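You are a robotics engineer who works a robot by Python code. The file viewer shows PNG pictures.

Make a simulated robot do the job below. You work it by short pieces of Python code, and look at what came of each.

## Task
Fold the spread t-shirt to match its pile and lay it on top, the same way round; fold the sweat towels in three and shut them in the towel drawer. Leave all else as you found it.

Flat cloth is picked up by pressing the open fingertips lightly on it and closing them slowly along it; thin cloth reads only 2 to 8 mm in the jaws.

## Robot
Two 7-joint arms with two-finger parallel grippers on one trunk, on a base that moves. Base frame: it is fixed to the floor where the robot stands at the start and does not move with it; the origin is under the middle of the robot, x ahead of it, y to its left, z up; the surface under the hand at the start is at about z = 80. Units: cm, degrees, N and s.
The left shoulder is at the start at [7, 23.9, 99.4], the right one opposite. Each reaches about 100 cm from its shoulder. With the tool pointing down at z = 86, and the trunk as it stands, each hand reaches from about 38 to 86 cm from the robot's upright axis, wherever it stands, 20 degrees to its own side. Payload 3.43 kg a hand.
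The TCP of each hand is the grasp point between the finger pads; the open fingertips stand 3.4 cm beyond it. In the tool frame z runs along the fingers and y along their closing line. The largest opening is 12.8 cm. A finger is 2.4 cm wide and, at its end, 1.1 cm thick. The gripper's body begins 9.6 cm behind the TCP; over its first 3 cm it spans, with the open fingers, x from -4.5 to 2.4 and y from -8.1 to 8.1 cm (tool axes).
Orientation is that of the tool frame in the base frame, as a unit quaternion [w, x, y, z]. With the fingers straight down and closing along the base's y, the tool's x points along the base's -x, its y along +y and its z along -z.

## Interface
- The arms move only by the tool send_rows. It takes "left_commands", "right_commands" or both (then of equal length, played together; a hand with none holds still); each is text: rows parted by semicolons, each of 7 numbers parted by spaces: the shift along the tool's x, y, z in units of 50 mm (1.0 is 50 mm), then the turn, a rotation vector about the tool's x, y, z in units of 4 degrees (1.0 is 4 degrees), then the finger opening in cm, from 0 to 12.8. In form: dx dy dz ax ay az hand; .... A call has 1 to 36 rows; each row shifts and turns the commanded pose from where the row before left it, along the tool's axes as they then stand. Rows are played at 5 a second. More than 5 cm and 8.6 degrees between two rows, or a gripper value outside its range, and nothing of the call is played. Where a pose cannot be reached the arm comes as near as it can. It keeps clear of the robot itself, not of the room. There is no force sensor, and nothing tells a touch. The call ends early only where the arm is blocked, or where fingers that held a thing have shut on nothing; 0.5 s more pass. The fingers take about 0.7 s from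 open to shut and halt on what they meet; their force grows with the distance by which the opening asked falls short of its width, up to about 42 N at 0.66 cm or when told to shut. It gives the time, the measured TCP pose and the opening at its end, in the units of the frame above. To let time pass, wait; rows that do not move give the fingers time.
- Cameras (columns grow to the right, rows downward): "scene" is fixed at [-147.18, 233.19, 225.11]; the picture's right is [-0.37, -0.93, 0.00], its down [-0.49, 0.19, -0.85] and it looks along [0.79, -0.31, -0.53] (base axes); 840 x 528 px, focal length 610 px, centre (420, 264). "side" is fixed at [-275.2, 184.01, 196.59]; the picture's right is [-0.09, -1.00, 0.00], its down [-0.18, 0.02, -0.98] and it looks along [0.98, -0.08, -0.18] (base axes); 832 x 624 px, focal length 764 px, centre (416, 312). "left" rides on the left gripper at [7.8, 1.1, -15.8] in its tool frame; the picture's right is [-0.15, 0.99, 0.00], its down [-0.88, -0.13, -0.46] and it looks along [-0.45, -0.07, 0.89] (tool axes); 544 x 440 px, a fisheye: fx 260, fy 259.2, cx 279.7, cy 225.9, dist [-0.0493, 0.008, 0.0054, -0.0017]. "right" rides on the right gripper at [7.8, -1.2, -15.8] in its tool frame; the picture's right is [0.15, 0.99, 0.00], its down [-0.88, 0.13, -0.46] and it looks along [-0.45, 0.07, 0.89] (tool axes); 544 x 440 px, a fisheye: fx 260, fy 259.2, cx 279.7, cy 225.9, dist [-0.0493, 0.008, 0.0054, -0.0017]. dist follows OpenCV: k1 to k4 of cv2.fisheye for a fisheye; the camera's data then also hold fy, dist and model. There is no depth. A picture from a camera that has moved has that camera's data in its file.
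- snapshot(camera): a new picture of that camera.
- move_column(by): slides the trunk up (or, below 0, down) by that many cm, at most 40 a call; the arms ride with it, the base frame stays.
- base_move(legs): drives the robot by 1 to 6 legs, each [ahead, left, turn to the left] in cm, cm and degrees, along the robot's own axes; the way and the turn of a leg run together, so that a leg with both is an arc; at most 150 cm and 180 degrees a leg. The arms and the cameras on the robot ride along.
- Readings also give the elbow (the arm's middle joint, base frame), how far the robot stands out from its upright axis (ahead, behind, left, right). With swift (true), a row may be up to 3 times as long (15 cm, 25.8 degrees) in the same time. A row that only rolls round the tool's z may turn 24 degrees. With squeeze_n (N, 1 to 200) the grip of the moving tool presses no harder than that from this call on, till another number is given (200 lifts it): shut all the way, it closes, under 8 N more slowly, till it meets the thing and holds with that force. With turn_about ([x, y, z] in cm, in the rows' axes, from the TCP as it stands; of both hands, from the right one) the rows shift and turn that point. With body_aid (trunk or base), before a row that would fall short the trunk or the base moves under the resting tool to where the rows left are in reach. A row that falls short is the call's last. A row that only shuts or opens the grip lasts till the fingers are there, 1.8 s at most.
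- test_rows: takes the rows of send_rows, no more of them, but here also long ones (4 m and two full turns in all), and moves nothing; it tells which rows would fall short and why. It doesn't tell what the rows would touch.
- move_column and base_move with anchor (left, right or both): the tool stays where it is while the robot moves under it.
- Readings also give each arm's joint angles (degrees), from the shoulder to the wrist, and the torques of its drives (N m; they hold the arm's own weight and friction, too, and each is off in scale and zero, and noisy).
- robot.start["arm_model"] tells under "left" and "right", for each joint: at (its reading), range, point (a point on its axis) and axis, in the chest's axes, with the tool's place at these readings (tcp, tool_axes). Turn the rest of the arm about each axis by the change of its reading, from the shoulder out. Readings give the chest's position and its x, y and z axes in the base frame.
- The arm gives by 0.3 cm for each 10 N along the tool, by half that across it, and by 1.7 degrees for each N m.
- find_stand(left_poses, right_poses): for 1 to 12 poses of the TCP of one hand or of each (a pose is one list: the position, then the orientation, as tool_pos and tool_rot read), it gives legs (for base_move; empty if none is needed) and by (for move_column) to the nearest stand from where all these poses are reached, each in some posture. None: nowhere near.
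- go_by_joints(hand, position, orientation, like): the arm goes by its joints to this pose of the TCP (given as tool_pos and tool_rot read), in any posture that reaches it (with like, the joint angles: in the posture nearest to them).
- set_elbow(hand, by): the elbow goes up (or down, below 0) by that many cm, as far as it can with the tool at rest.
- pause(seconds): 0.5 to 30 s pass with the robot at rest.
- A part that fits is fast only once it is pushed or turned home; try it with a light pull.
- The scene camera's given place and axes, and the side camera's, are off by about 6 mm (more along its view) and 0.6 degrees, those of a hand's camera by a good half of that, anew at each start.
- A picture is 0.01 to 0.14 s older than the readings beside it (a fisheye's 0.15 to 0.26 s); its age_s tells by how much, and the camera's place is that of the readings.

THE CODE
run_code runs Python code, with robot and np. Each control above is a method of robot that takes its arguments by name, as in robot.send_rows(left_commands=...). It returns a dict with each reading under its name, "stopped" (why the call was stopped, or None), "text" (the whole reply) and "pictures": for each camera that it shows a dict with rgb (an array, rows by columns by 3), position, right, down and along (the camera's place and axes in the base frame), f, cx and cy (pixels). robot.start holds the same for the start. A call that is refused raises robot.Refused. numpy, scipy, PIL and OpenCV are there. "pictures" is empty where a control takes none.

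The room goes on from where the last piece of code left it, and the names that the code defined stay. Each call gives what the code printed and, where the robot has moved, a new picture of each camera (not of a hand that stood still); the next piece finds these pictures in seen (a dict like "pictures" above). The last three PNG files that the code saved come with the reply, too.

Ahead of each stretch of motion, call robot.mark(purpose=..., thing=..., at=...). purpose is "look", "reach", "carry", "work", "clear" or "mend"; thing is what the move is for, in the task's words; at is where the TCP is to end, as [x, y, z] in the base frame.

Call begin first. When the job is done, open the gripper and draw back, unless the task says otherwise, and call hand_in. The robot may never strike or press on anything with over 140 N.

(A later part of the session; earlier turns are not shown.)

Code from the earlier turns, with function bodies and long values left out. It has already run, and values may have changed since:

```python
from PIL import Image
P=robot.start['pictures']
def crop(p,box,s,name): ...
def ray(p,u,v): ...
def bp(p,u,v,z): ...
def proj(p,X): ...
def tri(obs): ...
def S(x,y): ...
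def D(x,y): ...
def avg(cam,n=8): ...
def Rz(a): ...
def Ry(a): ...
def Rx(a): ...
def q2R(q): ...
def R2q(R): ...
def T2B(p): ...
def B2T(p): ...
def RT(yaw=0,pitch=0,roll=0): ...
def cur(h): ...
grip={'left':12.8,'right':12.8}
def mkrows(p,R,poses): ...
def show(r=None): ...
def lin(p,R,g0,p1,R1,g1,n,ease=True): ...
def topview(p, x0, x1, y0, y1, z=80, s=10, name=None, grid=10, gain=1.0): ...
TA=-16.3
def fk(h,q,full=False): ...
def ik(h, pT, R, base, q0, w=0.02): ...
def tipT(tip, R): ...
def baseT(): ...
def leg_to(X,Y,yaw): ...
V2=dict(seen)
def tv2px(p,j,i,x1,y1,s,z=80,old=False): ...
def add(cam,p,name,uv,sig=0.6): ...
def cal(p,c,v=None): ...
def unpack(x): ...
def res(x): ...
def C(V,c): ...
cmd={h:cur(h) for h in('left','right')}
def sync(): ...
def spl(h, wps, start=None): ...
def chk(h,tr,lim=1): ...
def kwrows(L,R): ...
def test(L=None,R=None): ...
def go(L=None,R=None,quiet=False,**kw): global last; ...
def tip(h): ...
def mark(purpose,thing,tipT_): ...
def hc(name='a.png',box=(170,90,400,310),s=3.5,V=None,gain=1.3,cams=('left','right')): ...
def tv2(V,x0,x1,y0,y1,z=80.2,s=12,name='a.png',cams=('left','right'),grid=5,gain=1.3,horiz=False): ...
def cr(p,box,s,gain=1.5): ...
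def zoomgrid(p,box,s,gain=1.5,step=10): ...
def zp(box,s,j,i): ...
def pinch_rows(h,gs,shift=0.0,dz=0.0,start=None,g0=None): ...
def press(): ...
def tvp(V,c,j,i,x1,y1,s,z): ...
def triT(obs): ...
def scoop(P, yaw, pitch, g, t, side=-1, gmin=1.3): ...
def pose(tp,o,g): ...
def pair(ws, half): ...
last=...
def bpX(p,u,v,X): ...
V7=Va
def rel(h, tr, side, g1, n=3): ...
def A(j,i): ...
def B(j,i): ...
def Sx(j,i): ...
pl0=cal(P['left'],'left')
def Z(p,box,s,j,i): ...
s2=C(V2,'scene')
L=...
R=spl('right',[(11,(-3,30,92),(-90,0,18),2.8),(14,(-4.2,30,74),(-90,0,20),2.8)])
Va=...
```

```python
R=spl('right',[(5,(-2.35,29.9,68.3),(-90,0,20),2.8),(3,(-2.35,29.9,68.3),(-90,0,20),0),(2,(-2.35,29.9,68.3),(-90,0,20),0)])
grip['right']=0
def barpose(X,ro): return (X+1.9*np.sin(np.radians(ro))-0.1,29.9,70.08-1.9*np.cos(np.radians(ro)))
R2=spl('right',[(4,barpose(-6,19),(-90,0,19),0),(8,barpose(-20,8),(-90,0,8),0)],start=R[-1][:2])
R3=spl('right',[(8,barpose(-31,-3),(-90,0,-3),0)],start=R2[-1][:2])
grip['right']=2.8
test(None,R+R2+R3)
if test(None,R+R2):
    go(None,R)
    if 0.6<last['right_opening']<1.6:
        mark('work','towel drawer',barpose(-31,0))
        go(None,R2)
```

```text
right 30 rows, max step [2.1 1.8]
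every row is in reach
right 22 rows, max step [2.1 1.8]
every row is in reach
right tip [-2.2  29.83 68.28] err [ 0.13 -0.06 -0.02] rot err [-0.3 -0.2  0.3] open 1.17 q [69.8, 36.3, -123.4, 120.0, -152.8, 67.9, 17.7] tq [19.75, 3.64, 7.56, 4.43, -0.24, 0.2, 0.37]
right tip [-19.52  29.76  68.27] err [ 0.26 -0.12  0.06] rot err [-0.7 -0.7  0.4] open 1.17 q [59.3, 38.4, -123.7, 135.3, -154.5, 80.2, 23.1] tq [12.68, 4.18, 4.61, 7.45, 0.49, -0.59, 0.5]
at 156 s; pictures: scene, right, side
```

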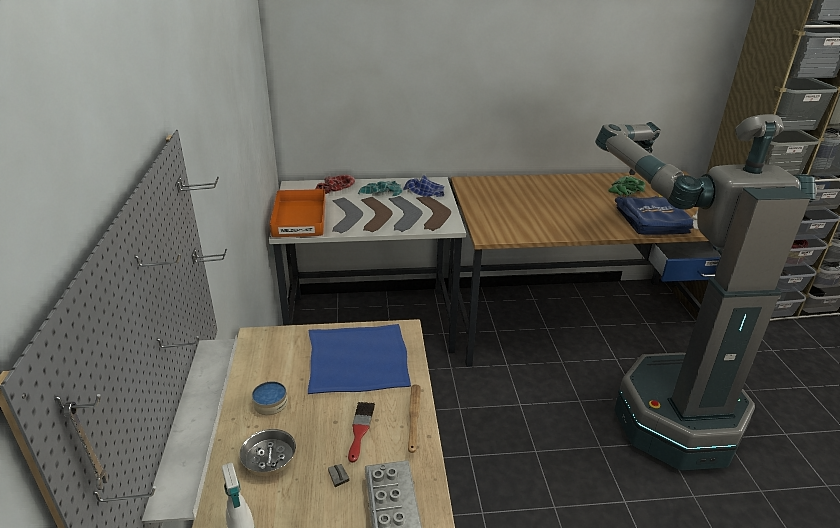

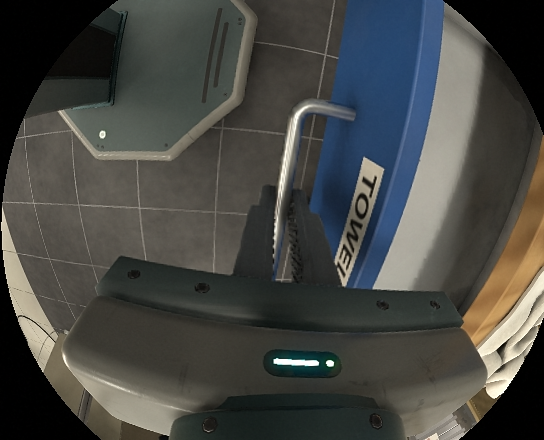

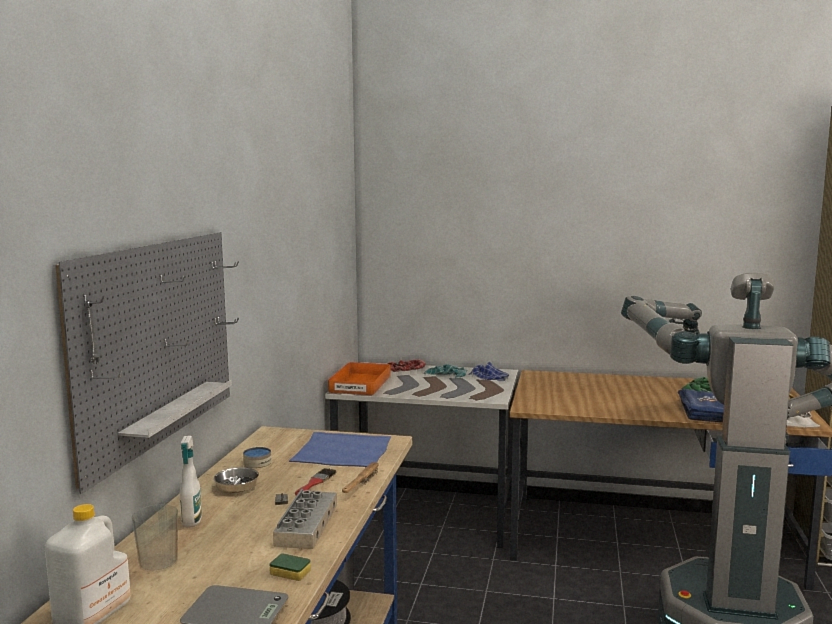

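```python
go(None,R3[:5]); e=((cur('right')[0]-cmd['right'][0])@Rz(TA))[0]
if e<0.6: go(None,R3[5:])
Va={c:avg(c,2) for c in('right','scene')}
Image.fromarray(cr(Va['scene'],(630,215,760,305),9,1.8)).save('a.png')
```

```text
right tip [-27.06  29.73  68.24] err [ 0.27 -0.13  0.05] rot err [-0.9 -0.6  0.4] open 1.17 q [55.0, 37.8, -125.1, 139.0, -152.9, 82.4, 25.6] tq [11.19, 3.3, 4.47, 8.14, 0.57, -0.87, 0.41]
right tip [-30.89  29.71  68.23] err [ 0.26 -0.15  0.05] rot err [-0.8 -0.6  0.5] open 1.17 q [52.7, 37.5, -126.1, 140.5, -152.6, 83.0, 27.1] tq [10.32, 4.08, 3.85, 8.61, 0.54, -0.78, 0.51]
at 158 s; pictures: scene, right, side, a.png
```

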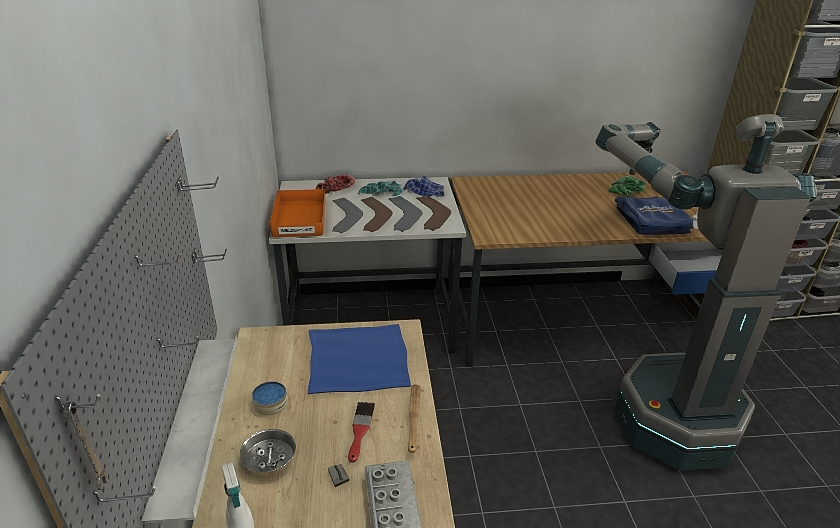

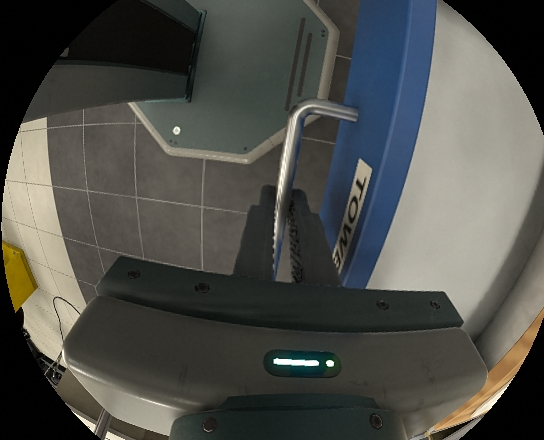

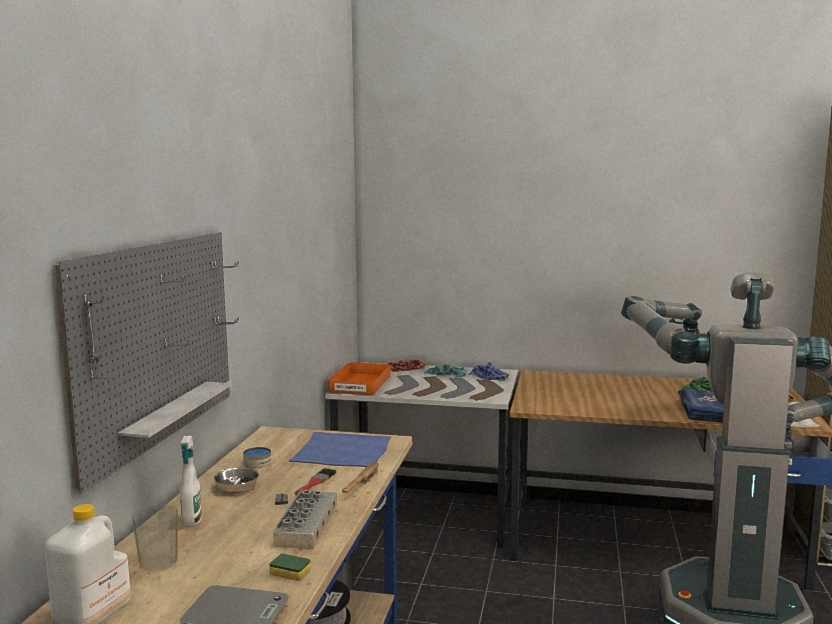

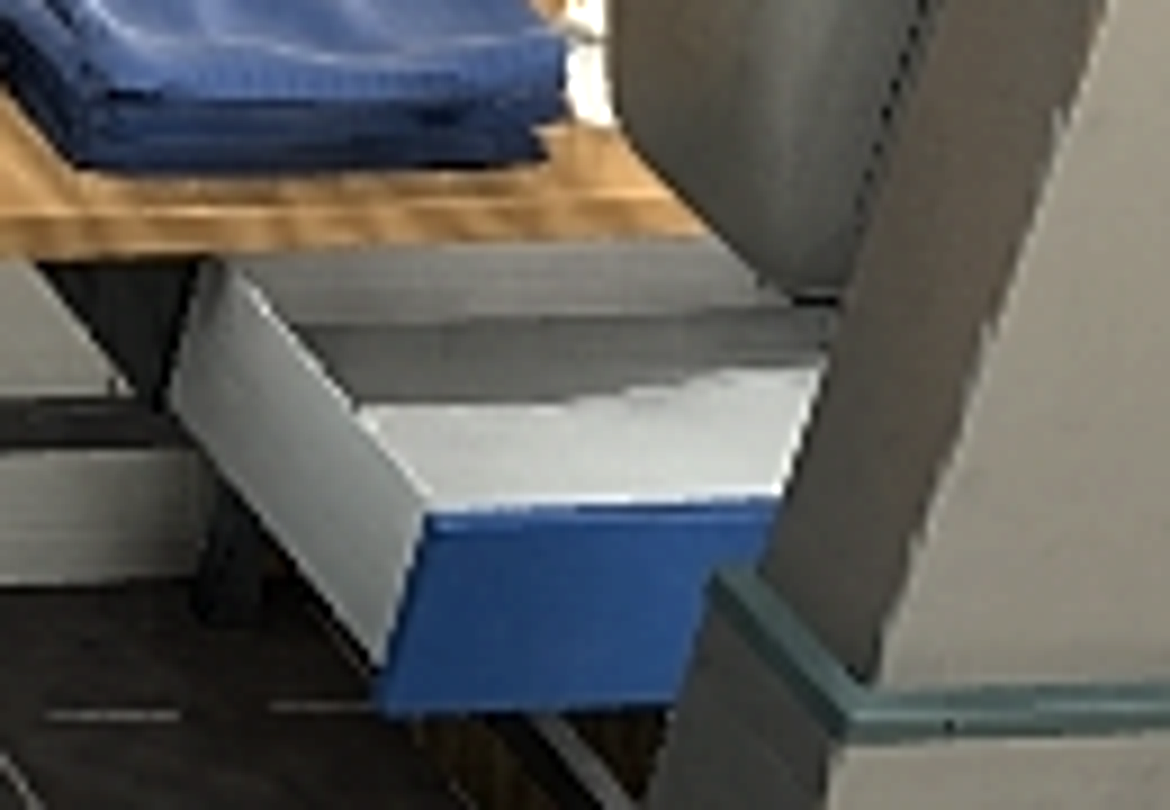

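```python
w1=np.array([7.8,30.9]);w2=np.array([4.4,5.05])
def cornerpinch(c,yaw,side,g=3.8,over=0.8,inset=1.3):
    # c: corner; fingers close along the tool's y (pointing into the cloth); side=+1 if the cloth lies toward the tool's +x
    Rm=Rz(-TA)@RT(yaw,0,0); y=Rm[:2,1]; x=Rm[:2,0]
    return np.array(c)+y*(over+g/2)+x*side*inset
cl=cornerpinch(w1,-109,-1);cr_=cornerpinch(w2,-76,+1);print(cl,cr_)
R=spl('right',[(3,(-31.1,29.9,68.3),(-90,0,-3),3.0),(2,(-31.3,30,71.5),(-90,0,-9),3.0),(2,(-32,30,75),(-90,0,-18),3.0),(2,(-31,29,79),(-90,0,-25),3.2),(4,(-20,22,85),(-88,0,-17),3.8),(6,(-2,10,88),(-80,0,-5),3.8),(5,(*cr_,84.5),(-76,0,0),3.8)])
L=spl('left',[(9,(19,55,102),(-94,0,14),3.8),(9,(11,34,93),(-106,0,3),3.8),(6,(*cl,85),(-109,0,0),3.8)])
if test(L,R):
    mark('clear','towel drawer handle',(-31,29,79)); go(L[:9],R[:9])
    mark('reach','white sweat towel',(*cl,80.3)); go(L[9:],R[9:])
    Va={c:avg(c,2) for c in('left','right')}
    a=topview(C(Va,'left'),-2,24,18,40,80.3,30,grid=2,gain=1.0); b=topview(C(Va,'right'),-2,24,-2,20,80.3,30,grid=2,gain=1.0)
    Image.fromarray(np.hstack([a,b])).save('a.png')
```

```text
[ 9.92966155 28.79179183] [6.7053     6.96457356]
left 24 rows, max step [3.  2.1]
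right 24 rows, max step [3.9 4.6]
every row is in reach
left tip [ 18.93  54.97 102.01] err [-0.07 -0.03  0.01] rot err [ 0.1  0.  -0. ] open 3.8 q [102.3, 22.6, -103.3, 93.8, 87.6, -75.4, -22.0] tq [28.65, -0.77, 9.26, -1.91, -0.35, 0.17, -0.16]
right tip [-30.85  28.97  79.03] err [ 0.15 -0.04  0.03] rot err [ 0.1 -0.  -0.1] open 3.27 q [70.6, 42.4, -118.7, 142.3, -107.9, 71.7, 11.6] tq [17.04, 3.47, 6.6, 5.27, 0.4, 0.18, 0.08]
left tip [ 9.95 28.73 85.03] err [ 0.02 -0.07  0.03] rot err [ 0.  0. -0.] open 3.8 q [85.0, -12.4, -105.3, 62.2, 92.1, -75.0, -33.8] tq [28.91, -1.72, 7.7, -0.68, -0.08, -0.05, -0.12]
right tip [ 6.81  6.98 84.53] err [0.11 0.01 0.03] rot err [0.1 0.1 0. ] open 3.87 q [89.8, 59.9, -111.0, 101.4, -94.7, 69.2, -61.9] tq [21.59, 1.03, 10.59, 0.85, -0.09, 0.34, 0.19]
at 165 s; pictures: scene, right, left, side, a.png
```

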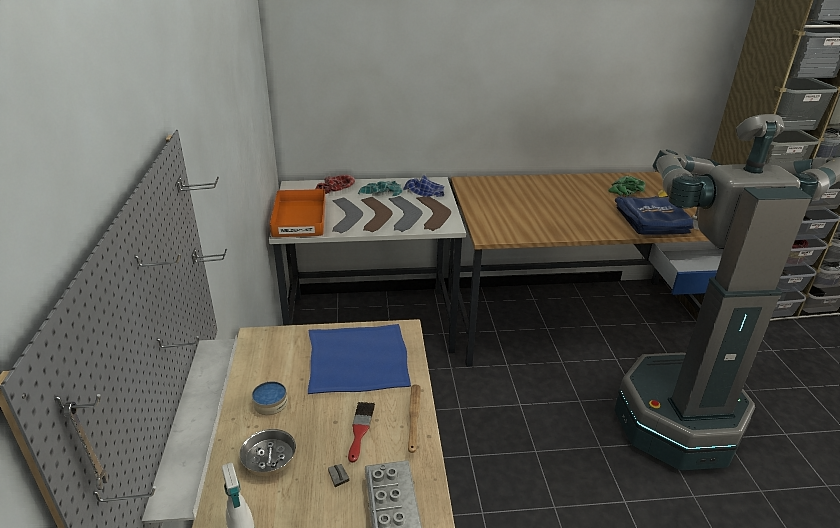

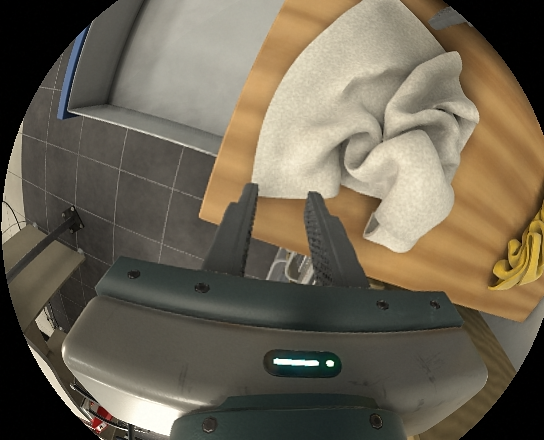

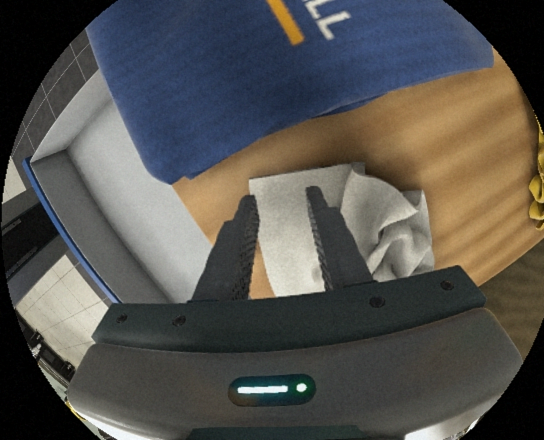

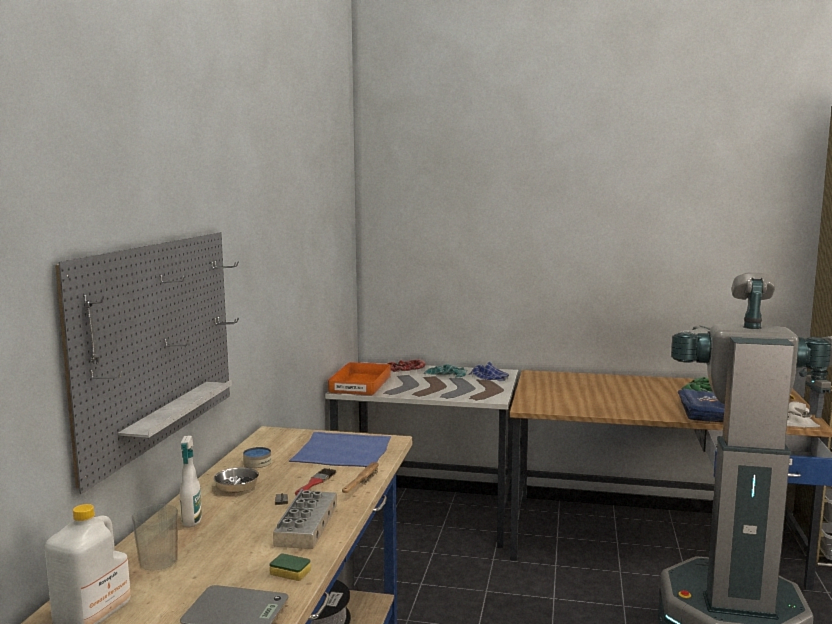

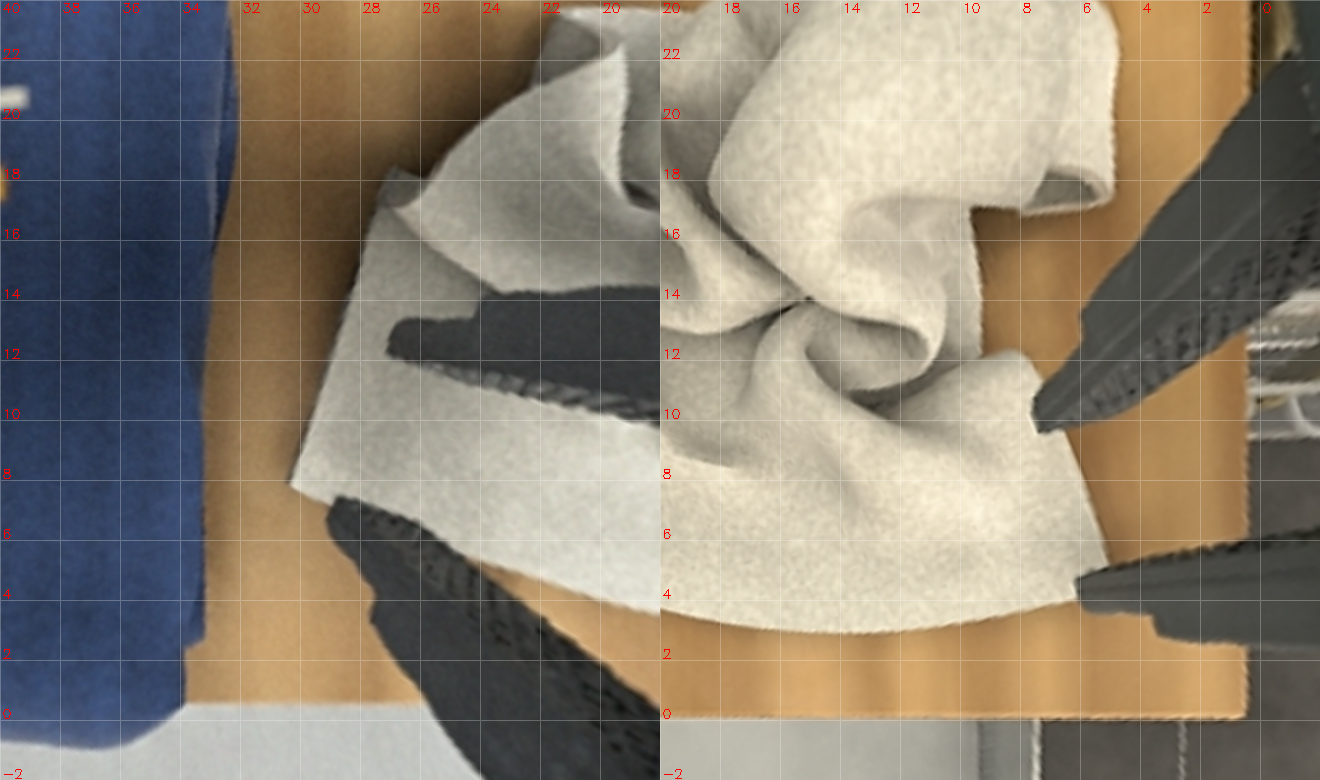

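```python
cl=cornerpinch((7.65,30.35),-109,-1,g=3.5);cr_=cornerpinch((4.4,4.85),-76,+1,g=3.5)
L=spl('left',[(3,(*cl,81.0),(-109,0,0),3.5),(2,(*cl,80.05),(-109,0,0),3.5)])
R=spl('right',[(3,(*cr_,81.0),(-76,0,0),3.5),(2,(*cr_,80.05),(-76,0,0),3.5)])
go(L,R);print(press())
GS=[3.0,2.5,2.0,1.5,0.9,0,0]
if min(press())>0.15 and max(press())<0.6:
    go(pinch_rows('left',GS,+1),pinch_rows('right',GS,+1))
_=hc(gain=1.0)
```

```text
left tip [ 9.68 28.24 80.44] err [ 0.04 -0.05  0.39] rot err [ 0.  0. -0.] open 3.5 q [81.0, -14.5, -107.9, 57.5, 90.8, -72.1, -35.5] tq [23.63, -3.09, 5.58, -0.72, -0.21, 0.08, -0.14]
right tip [ 6.66  6.79 80.34] err [0.09 0.05 0.29] rot err [ 0.1 -0.2  0. ] open 3.46 q [87.4, 58.3, -114.4, 98.8, -96.1, 63.6, -62.1] tq [17.0, 1.63, 7.81, 0.59, -0.27, 0.19, 0.11]
[np.float64(0.39), np.float64(0.29)]
left tip [10.86 27.75 80.43] err [-0.09 -0.09  0.38] rot err [0.2 0.2 0.1] open 0.41 q [80.3, -16.1, -107.2, 52.4, 91.5, -73.0, -39.0] tq [24.97, -2.07, 4.56, -0.94, -0.71, 0.4, -0.13]
right tip [ 7.94  7.11 80.36] err [0.02 0.04 0.31] rot err [-0.  -0.2  0. ] open 0.42 q [87.1, 56.6, -113.9, 96.4, -95.1, 64.0, -62.9] tq [19.81, -0.02, 9.37, -0.03, -0.35, -0.18, 0.15]
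at 169 s; pictures: scene, right, left, side, a.png
```

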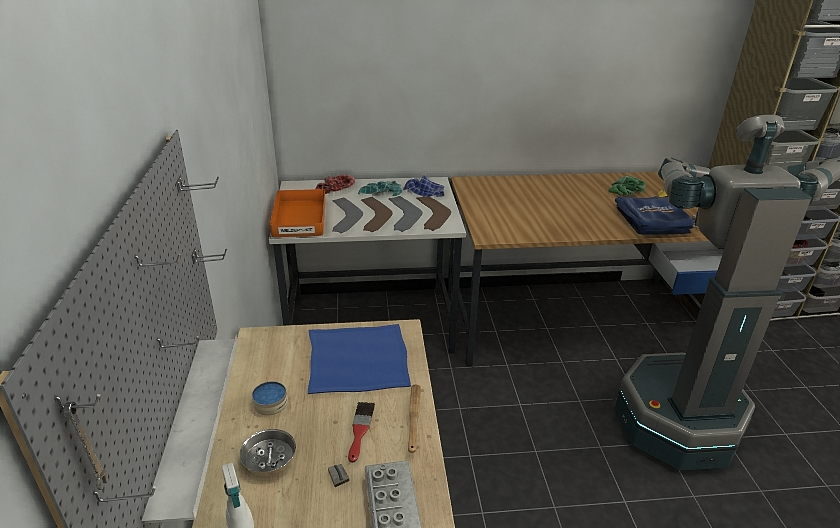

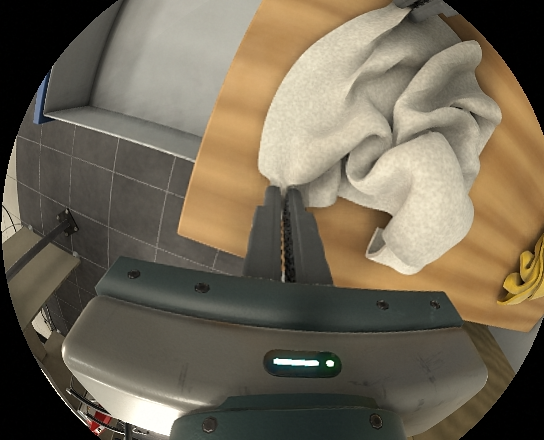

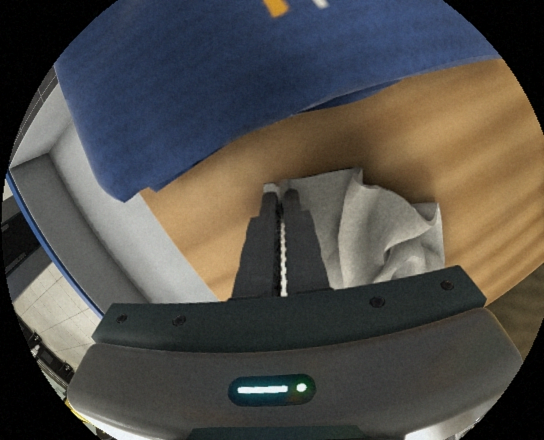

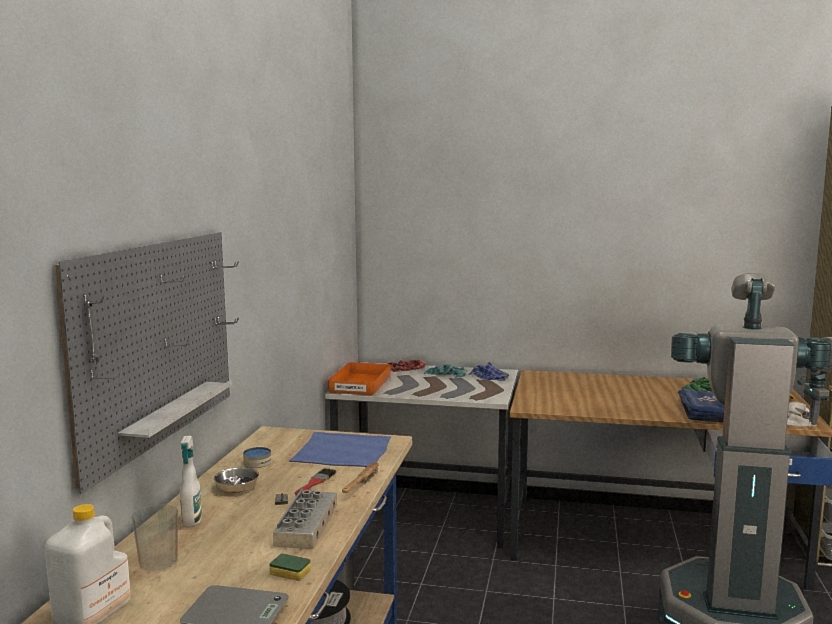

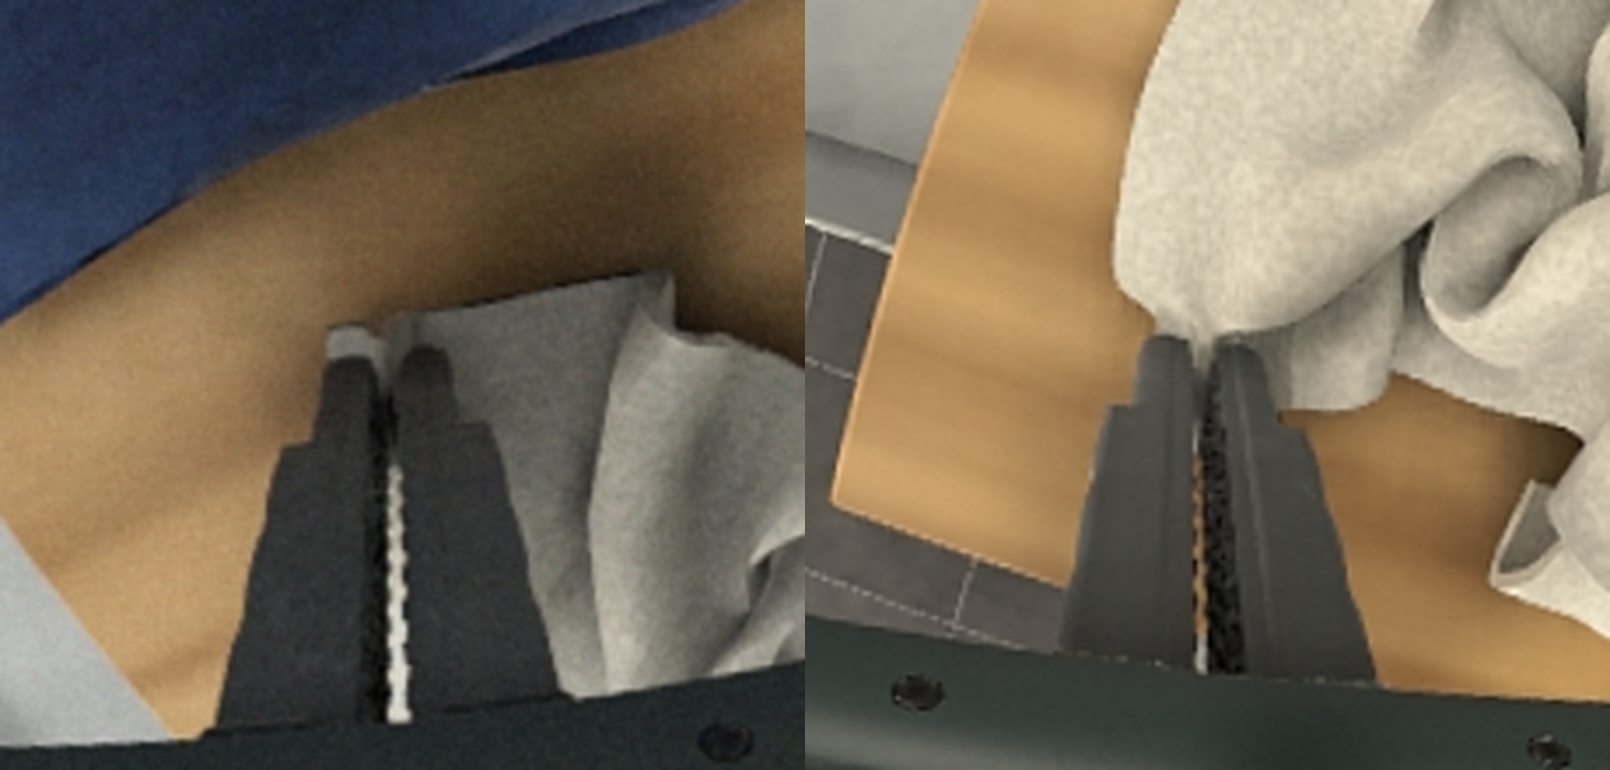

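```python
L=spl('left',[(4,(10.5,28.3,88),(-102,0,0),0),(6,(11,29.6,108),(-92,0,0),0),(7,(11,35,130),(-90,0,0),0)])
R=spl('right',[(4,(9,6.5,88),(-82,0,0),0),(6,(11,6.4,108),(-89,0,0),0),(7,(11,11.6,130),(-90,0,0),0)])
if test(L,R):
    mark('carry','white sweat towel',(15,105,81))
    go(L,R)
    Va={c:avg(c,2) for c in('left','right','scene','side')}
    _=hc(V=Va,box=(100,0,460,300),s=2.2,gain=1.0)
    Image.fromarray(cr(Va['scene'],(640,90,780,250),6,1.3)).save('c.png')
```

```text
left 17 rows, max step [3.9 2.1]
right 17 rows, max step [3.9 1.8]
every row is in reach
left tip [ 10.99  35.   130.08] err [0.01 0.01 0.08] rot err [-0.   0.3 -0.1] open 0.39 q [119.6, -8.7, -86.6, 49.5, 114.0, -107.2, -27.1] tq [27.82, 4.89, 6.06, -2.46, -0.15, -0.09, -0.01]
right tip [ 11.05  11.77 129.99] err [ 0.05  0.16 -0.01] rot err [0.1 0.1 0.2] open 0.41 q [131.9, 43.6, -109.4, 78.6, -63.0, 106.1, -56.7] tq [23.03, -7.88, 9.56, -3.3, -0.11, 0.24, 0.25]
at 174 s; pictures: scene, right, left, side, a.png, c.png
```

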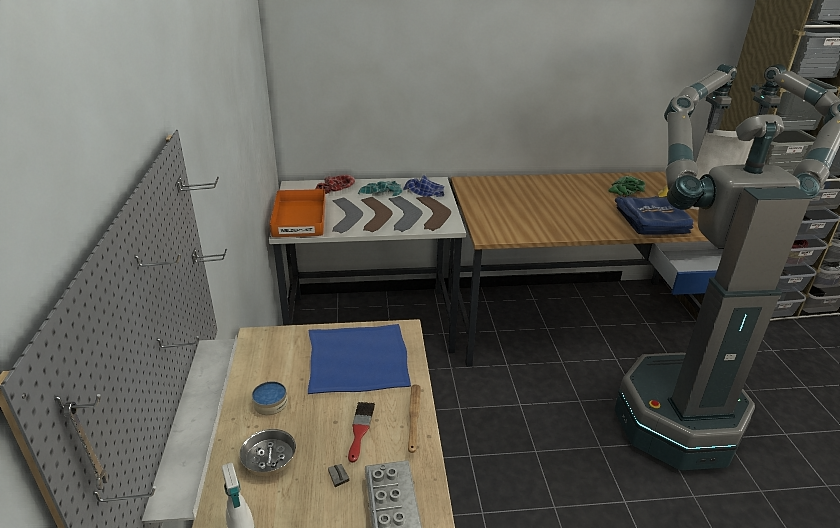

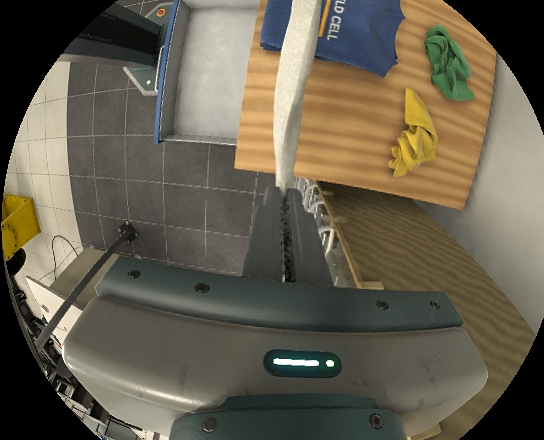

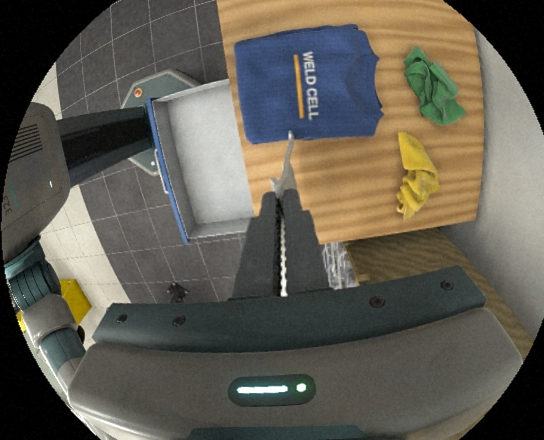

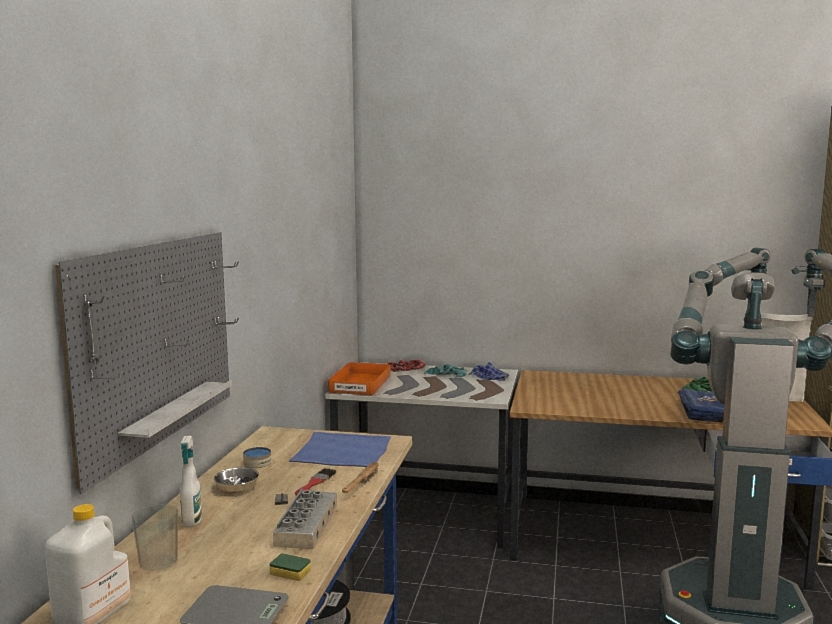

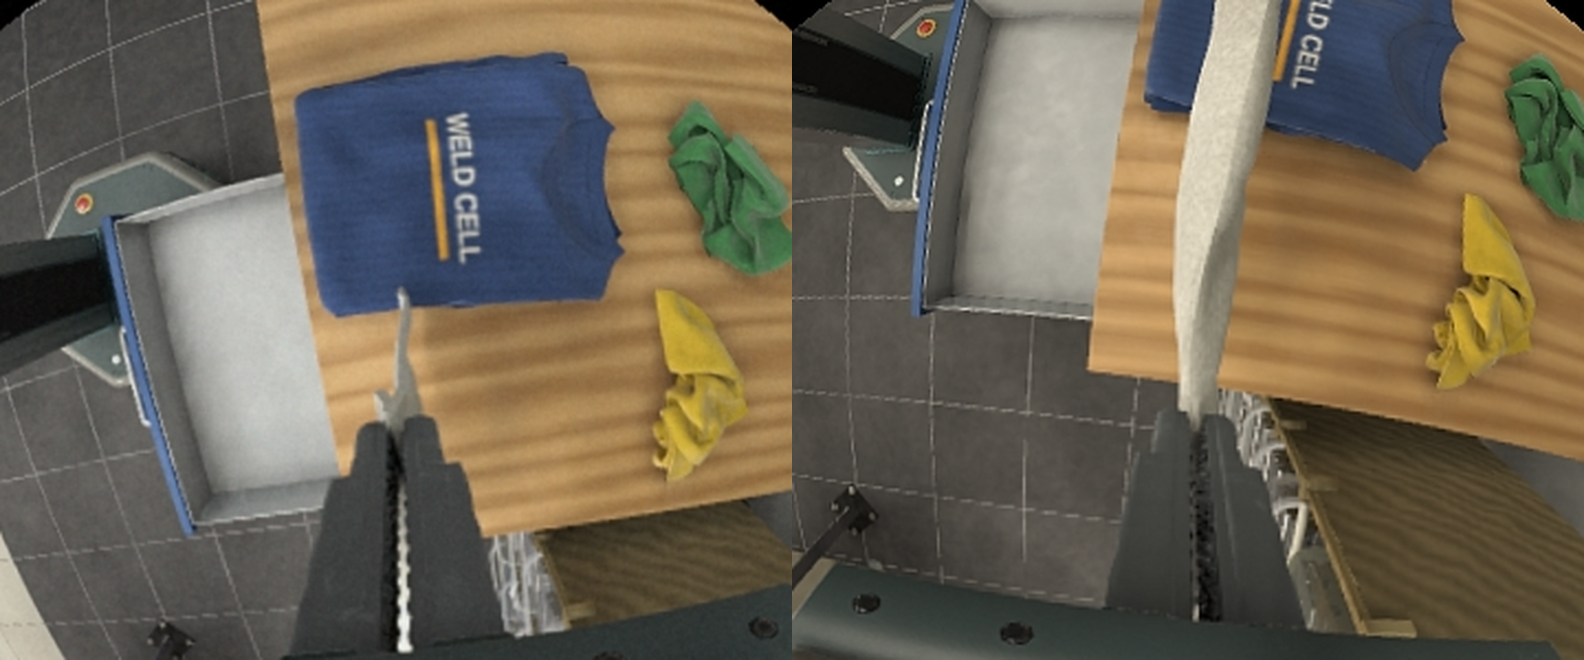

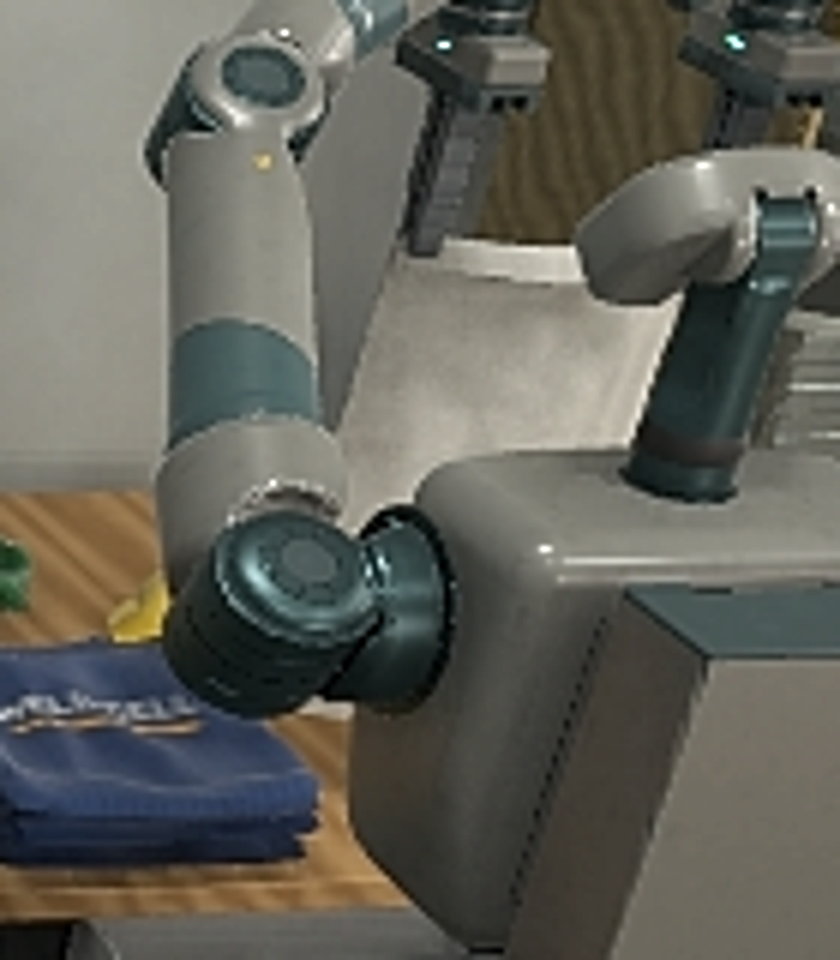

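```python
V9=Va
print(bpX(C(Va,'side'),800,401.5,11.5),bpX(C(Va,'scene'),*zp((640,90),6,335,716),12.5))
Image.fromarray(cr(Va['side'],(740,300,832,420),8,1.3)).save('b.png')
a=topview(C(Va,'left'),-35,10,0,60,65.5,14,grid=5,gain=1.2); b=topview(C(Va,'left'),-35,10,0,60,75.5,14,grid=5,gain=1.2)
Image.fromarray(np.hstack([a,b])).save('a.png')
ql=np.array(last['left_joint angles'],float);qr=np.array(last['right_joint angles'],float)
for b in[(-22,92,0,125.3),(-26,92,0,125.3),(-30,92,0,125.3),(-26,92,0,133)]:
    o=[]
    for x,z,ro in[(62,122,30),(56,80.3,0),(56,80.3,-8),(12,81,0),(12,81,15),(25,82,35),(38,82,-35)]:
        es=[]
        for h,q,y in(('left',ql,103.7),('right',qr,80.3)):
            R_=RT(-90,0,ro);s,e,el=ik(h,tipT((x,y,z),R_),R_,b,q);es.append('%.1f/%d'%(e,s[3]))
        o.append('%d,%d:'%(x,ro)+'|'.join(es))
    print(b,o)
```

```text
[11.5 12.2 89.6] [12.5 29.9 88.5]
(-22, 92, 0, 125.3) ['62,30:0.0/66|0.0/66', '56,0:0.0/39|0.0/39', '56,-8:0.9/9|0.8/9', '12,0:0.0/138|0.0/138', '12,15:2.8/140|2.8/140', '25,35:0.0/137|0.0/137', '38,-35:0.0/47|0.0/47']
(-26, 92, 0, 125.3) ['62,30:0.0/53|0.0/53', '56,0:1.0/9|1.0/9', '56,-8:3.9/9|3.9/9', '12,0:0.0/132|0.0/132', '12,15:0.3/140|0.3/140', '25,35:0.0/132|0.0/132', '38,-35:0.0/20|0.0/20']
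(-30, 92, 0, 125.3) ['62,30:0.0/33|0.0/33', '56,0:4.1/9|4.1/9', '56,-8:6.9/9|6.9/9', '12,0:0.0/126|0.0/126', '12,15:0.0/136|0.0/136', '25,35:0.0/127|0.0/127', '38,-35:2.8/9|2.8/9']
(-26, 92, 0, 133) ['62,30:0.0/60|0.0/60', '56,0:2.7/9|2.7/9', '56,-8:5.6/9|5.5/9', '12,0:0.0/125|0.0/125', '12,15:0.0/133|0.0/133', '25,35:0.0/124|0.0/124', '38,-35:1.7/9|1.7/9']
at 174 s; pictures: b.png, a.png
```

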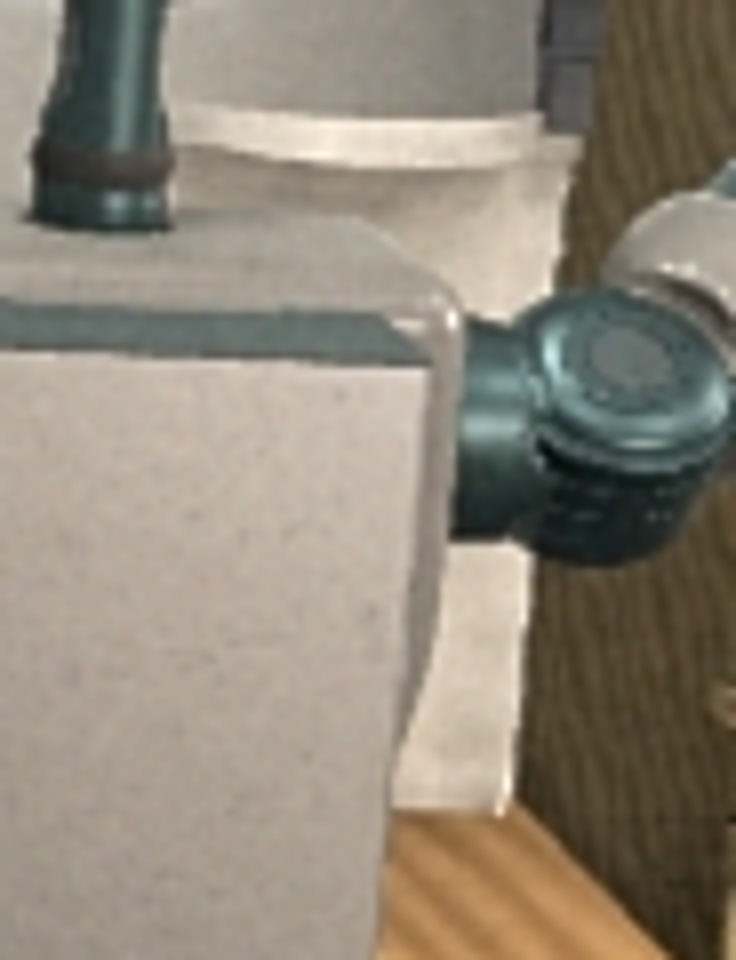

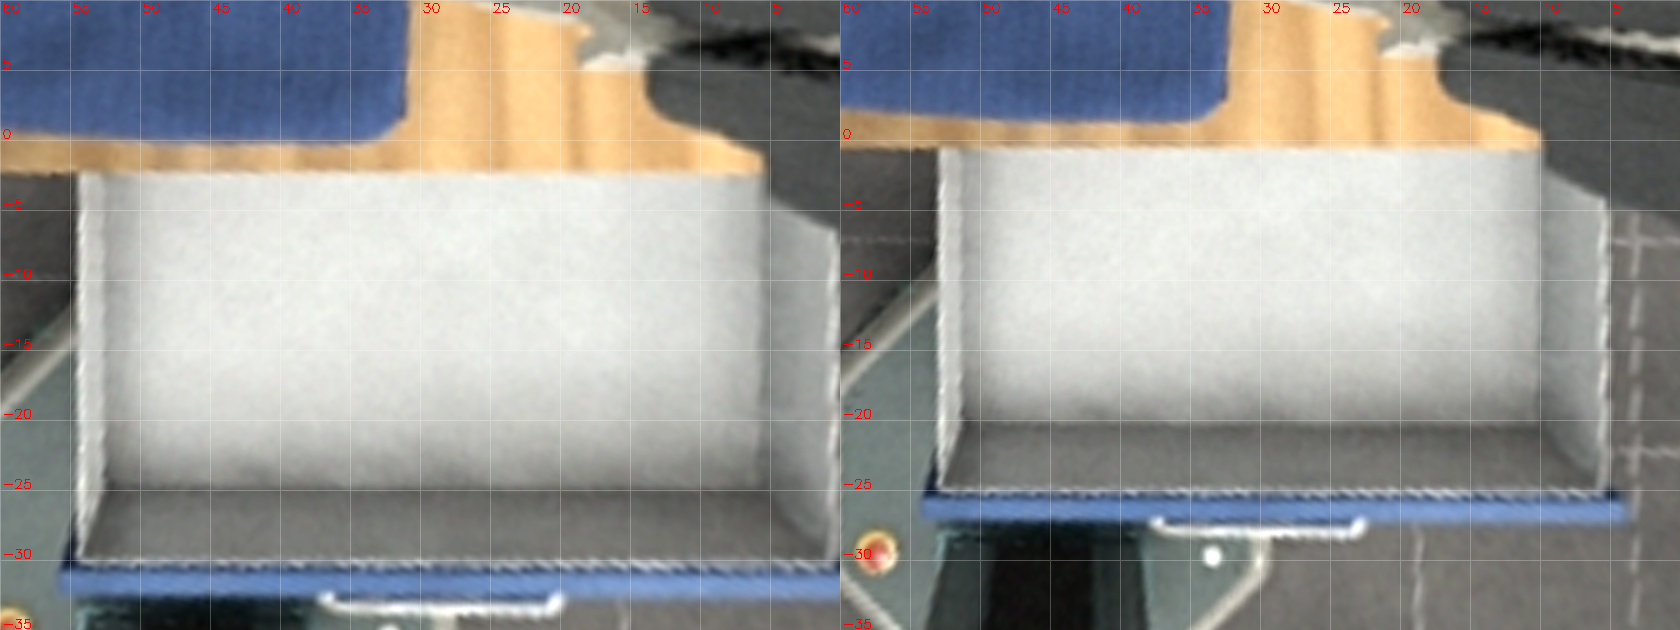

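```python
def pr2(ws,half,yaw=-90):
    # both hands abreast along Y; ws: (rows,(X,Ycentre,z),roll,opening)
    L=[(n,(c[0],c[1]+half,c[2]),(yaw,0,ro),g) for n,c,ro,g in ws];R=[(n,(c[0],c[1]-half,c[2]),(yaw,0,ro),g) for n,c,ro,g in ws]
    return spl('left',L),spl('right',R)
HW=11.7
L,R=pr2([(4,(14,29,132),5,0),(7,(26,47.9,131.5),22,0)],HW)
if test(L,R):
    go(L,R)
    lg=leg_to(-25,94,0);print(lg)
    last=robot.base_move(legs=[lg]); show(); sync()
    Va={c:avg(c,2) for c in('scene','side')}
    Image.fromarray(cr(Va['scene'],(480,70,660,250),5,1.3)).save('c.png')
```

```text
left 11 rows, max step [3.8 3. ]
right 11 rows, max step [3.8 3. ]
every row is in reach
left tip [ 26.02  59.59 131.46] err [ 0.02 -0.01 -0.04] rot err [ 0.   0.1 -0. ] open 0.39 q [119.2, 19.1, -91.4, 67.9, 95.8, -93.4, -40.9] tq [29.74, -1.27, 7.59, -2.56, -0.58, 0.35, -0.09]
right tip [ 26.05  36.24 131.47] err [ 0.07  0.05 -0.02] rot err [ 0.1  0.3 -0. ] open 0.4 q [126.6, 17.8, -106.4, 67.4, -72.6, 84.6, -43.3] tq [27.8, 0.61, 8.69, -4.31, -0.62, -0.14, 0.15]
[np.float64(25.39), np.float64(46.15), np.float64(0.1)]
left T [ 49.93 105.95 134.67] ypr [-89.6   0.1  21.9] open 0.39 q [119.3, 19.1, -91.4, 67.9, 95.8, -93.4, -40.9] elbT [ 18. 129. 145.]
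right T [ 50.12  82.64 134.66] ypr [-89.7   0.1  22.2] open 0.4 q [126.7, 17.8, -106.4, 67.7, -72.8, 84.5, -43.1] elbT [ 16.  60. 149.]
t 183.0 stopped None baseT [-24.5  94.1] 0.3 chest z 125.21
at 183 s; pictures: scene, right, left, side, c.png
```

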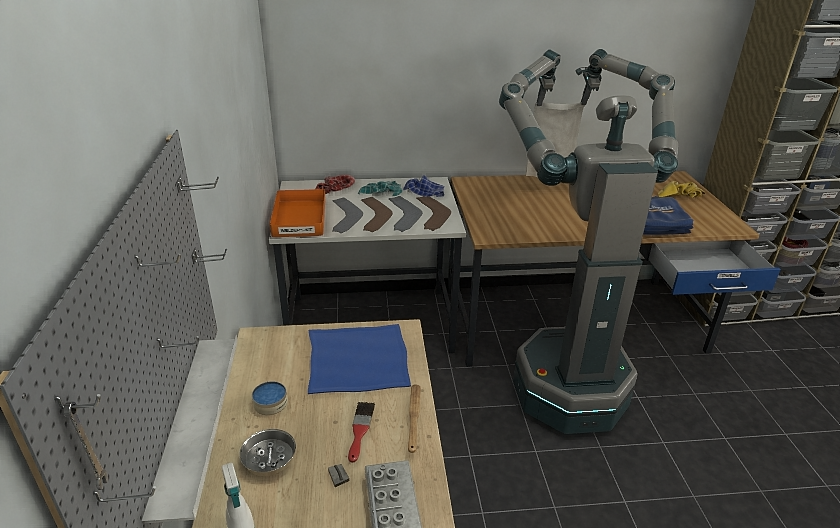

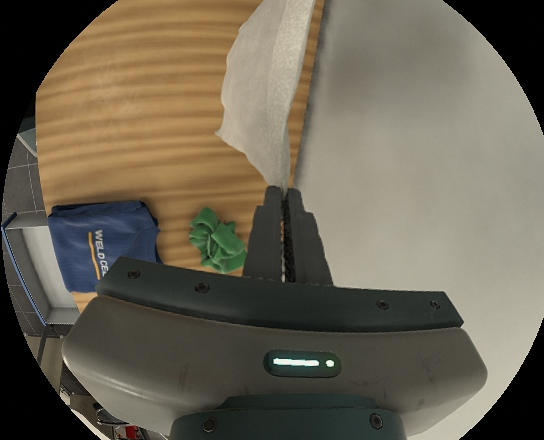

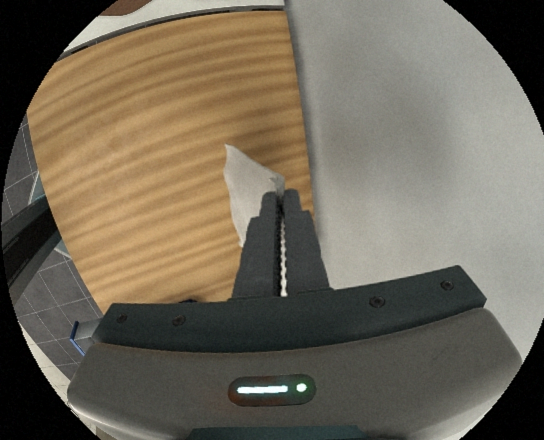

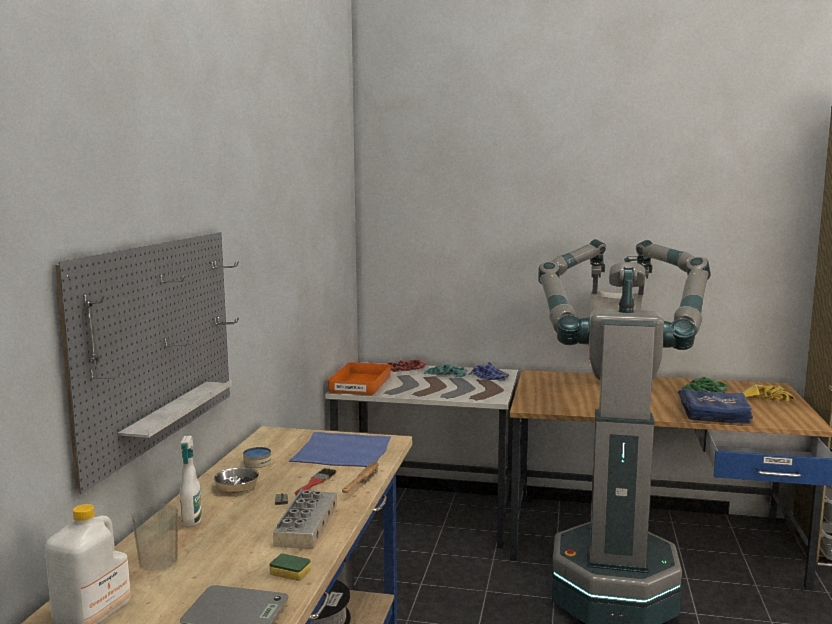

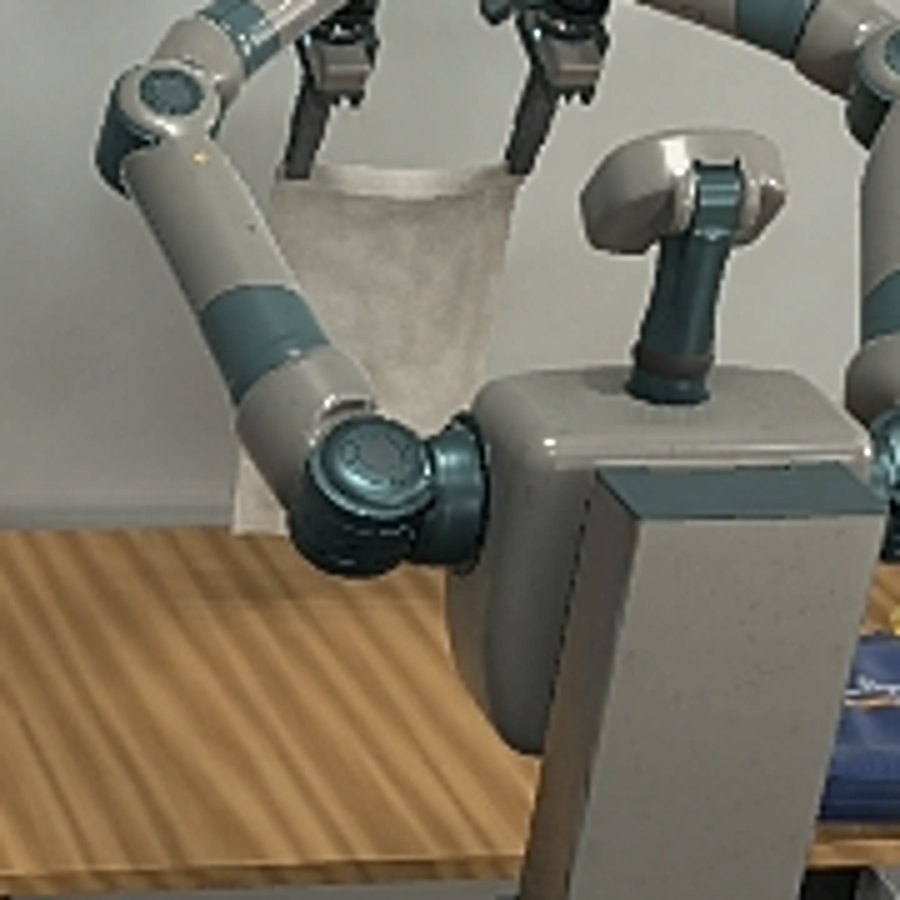

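```python
Vh={c:avg(c,2) for c in('left','right')}
print(triT([(C(Vh,'left'),225.5,143.5),(C(Va,'scene'),*zp((480,70),5,231,533))]))
print(tip('left'),tip('right'))
Image.fromarray(np.hstack([cr(Vh['left'],(200,120,320,270),6,1.2),cr(Vh['right'],(200,0,340,200),4.5,1.2)])).save('a.png')
```

```text
(array([ 54.9, 106.9,  90. ]), array([0.24, 0.24]))
[ 51.19733295 105.95731448 131.51518088] [ 51.40266814  82.64018791 131.51097844]
at 186 s; pictures: a.png
```

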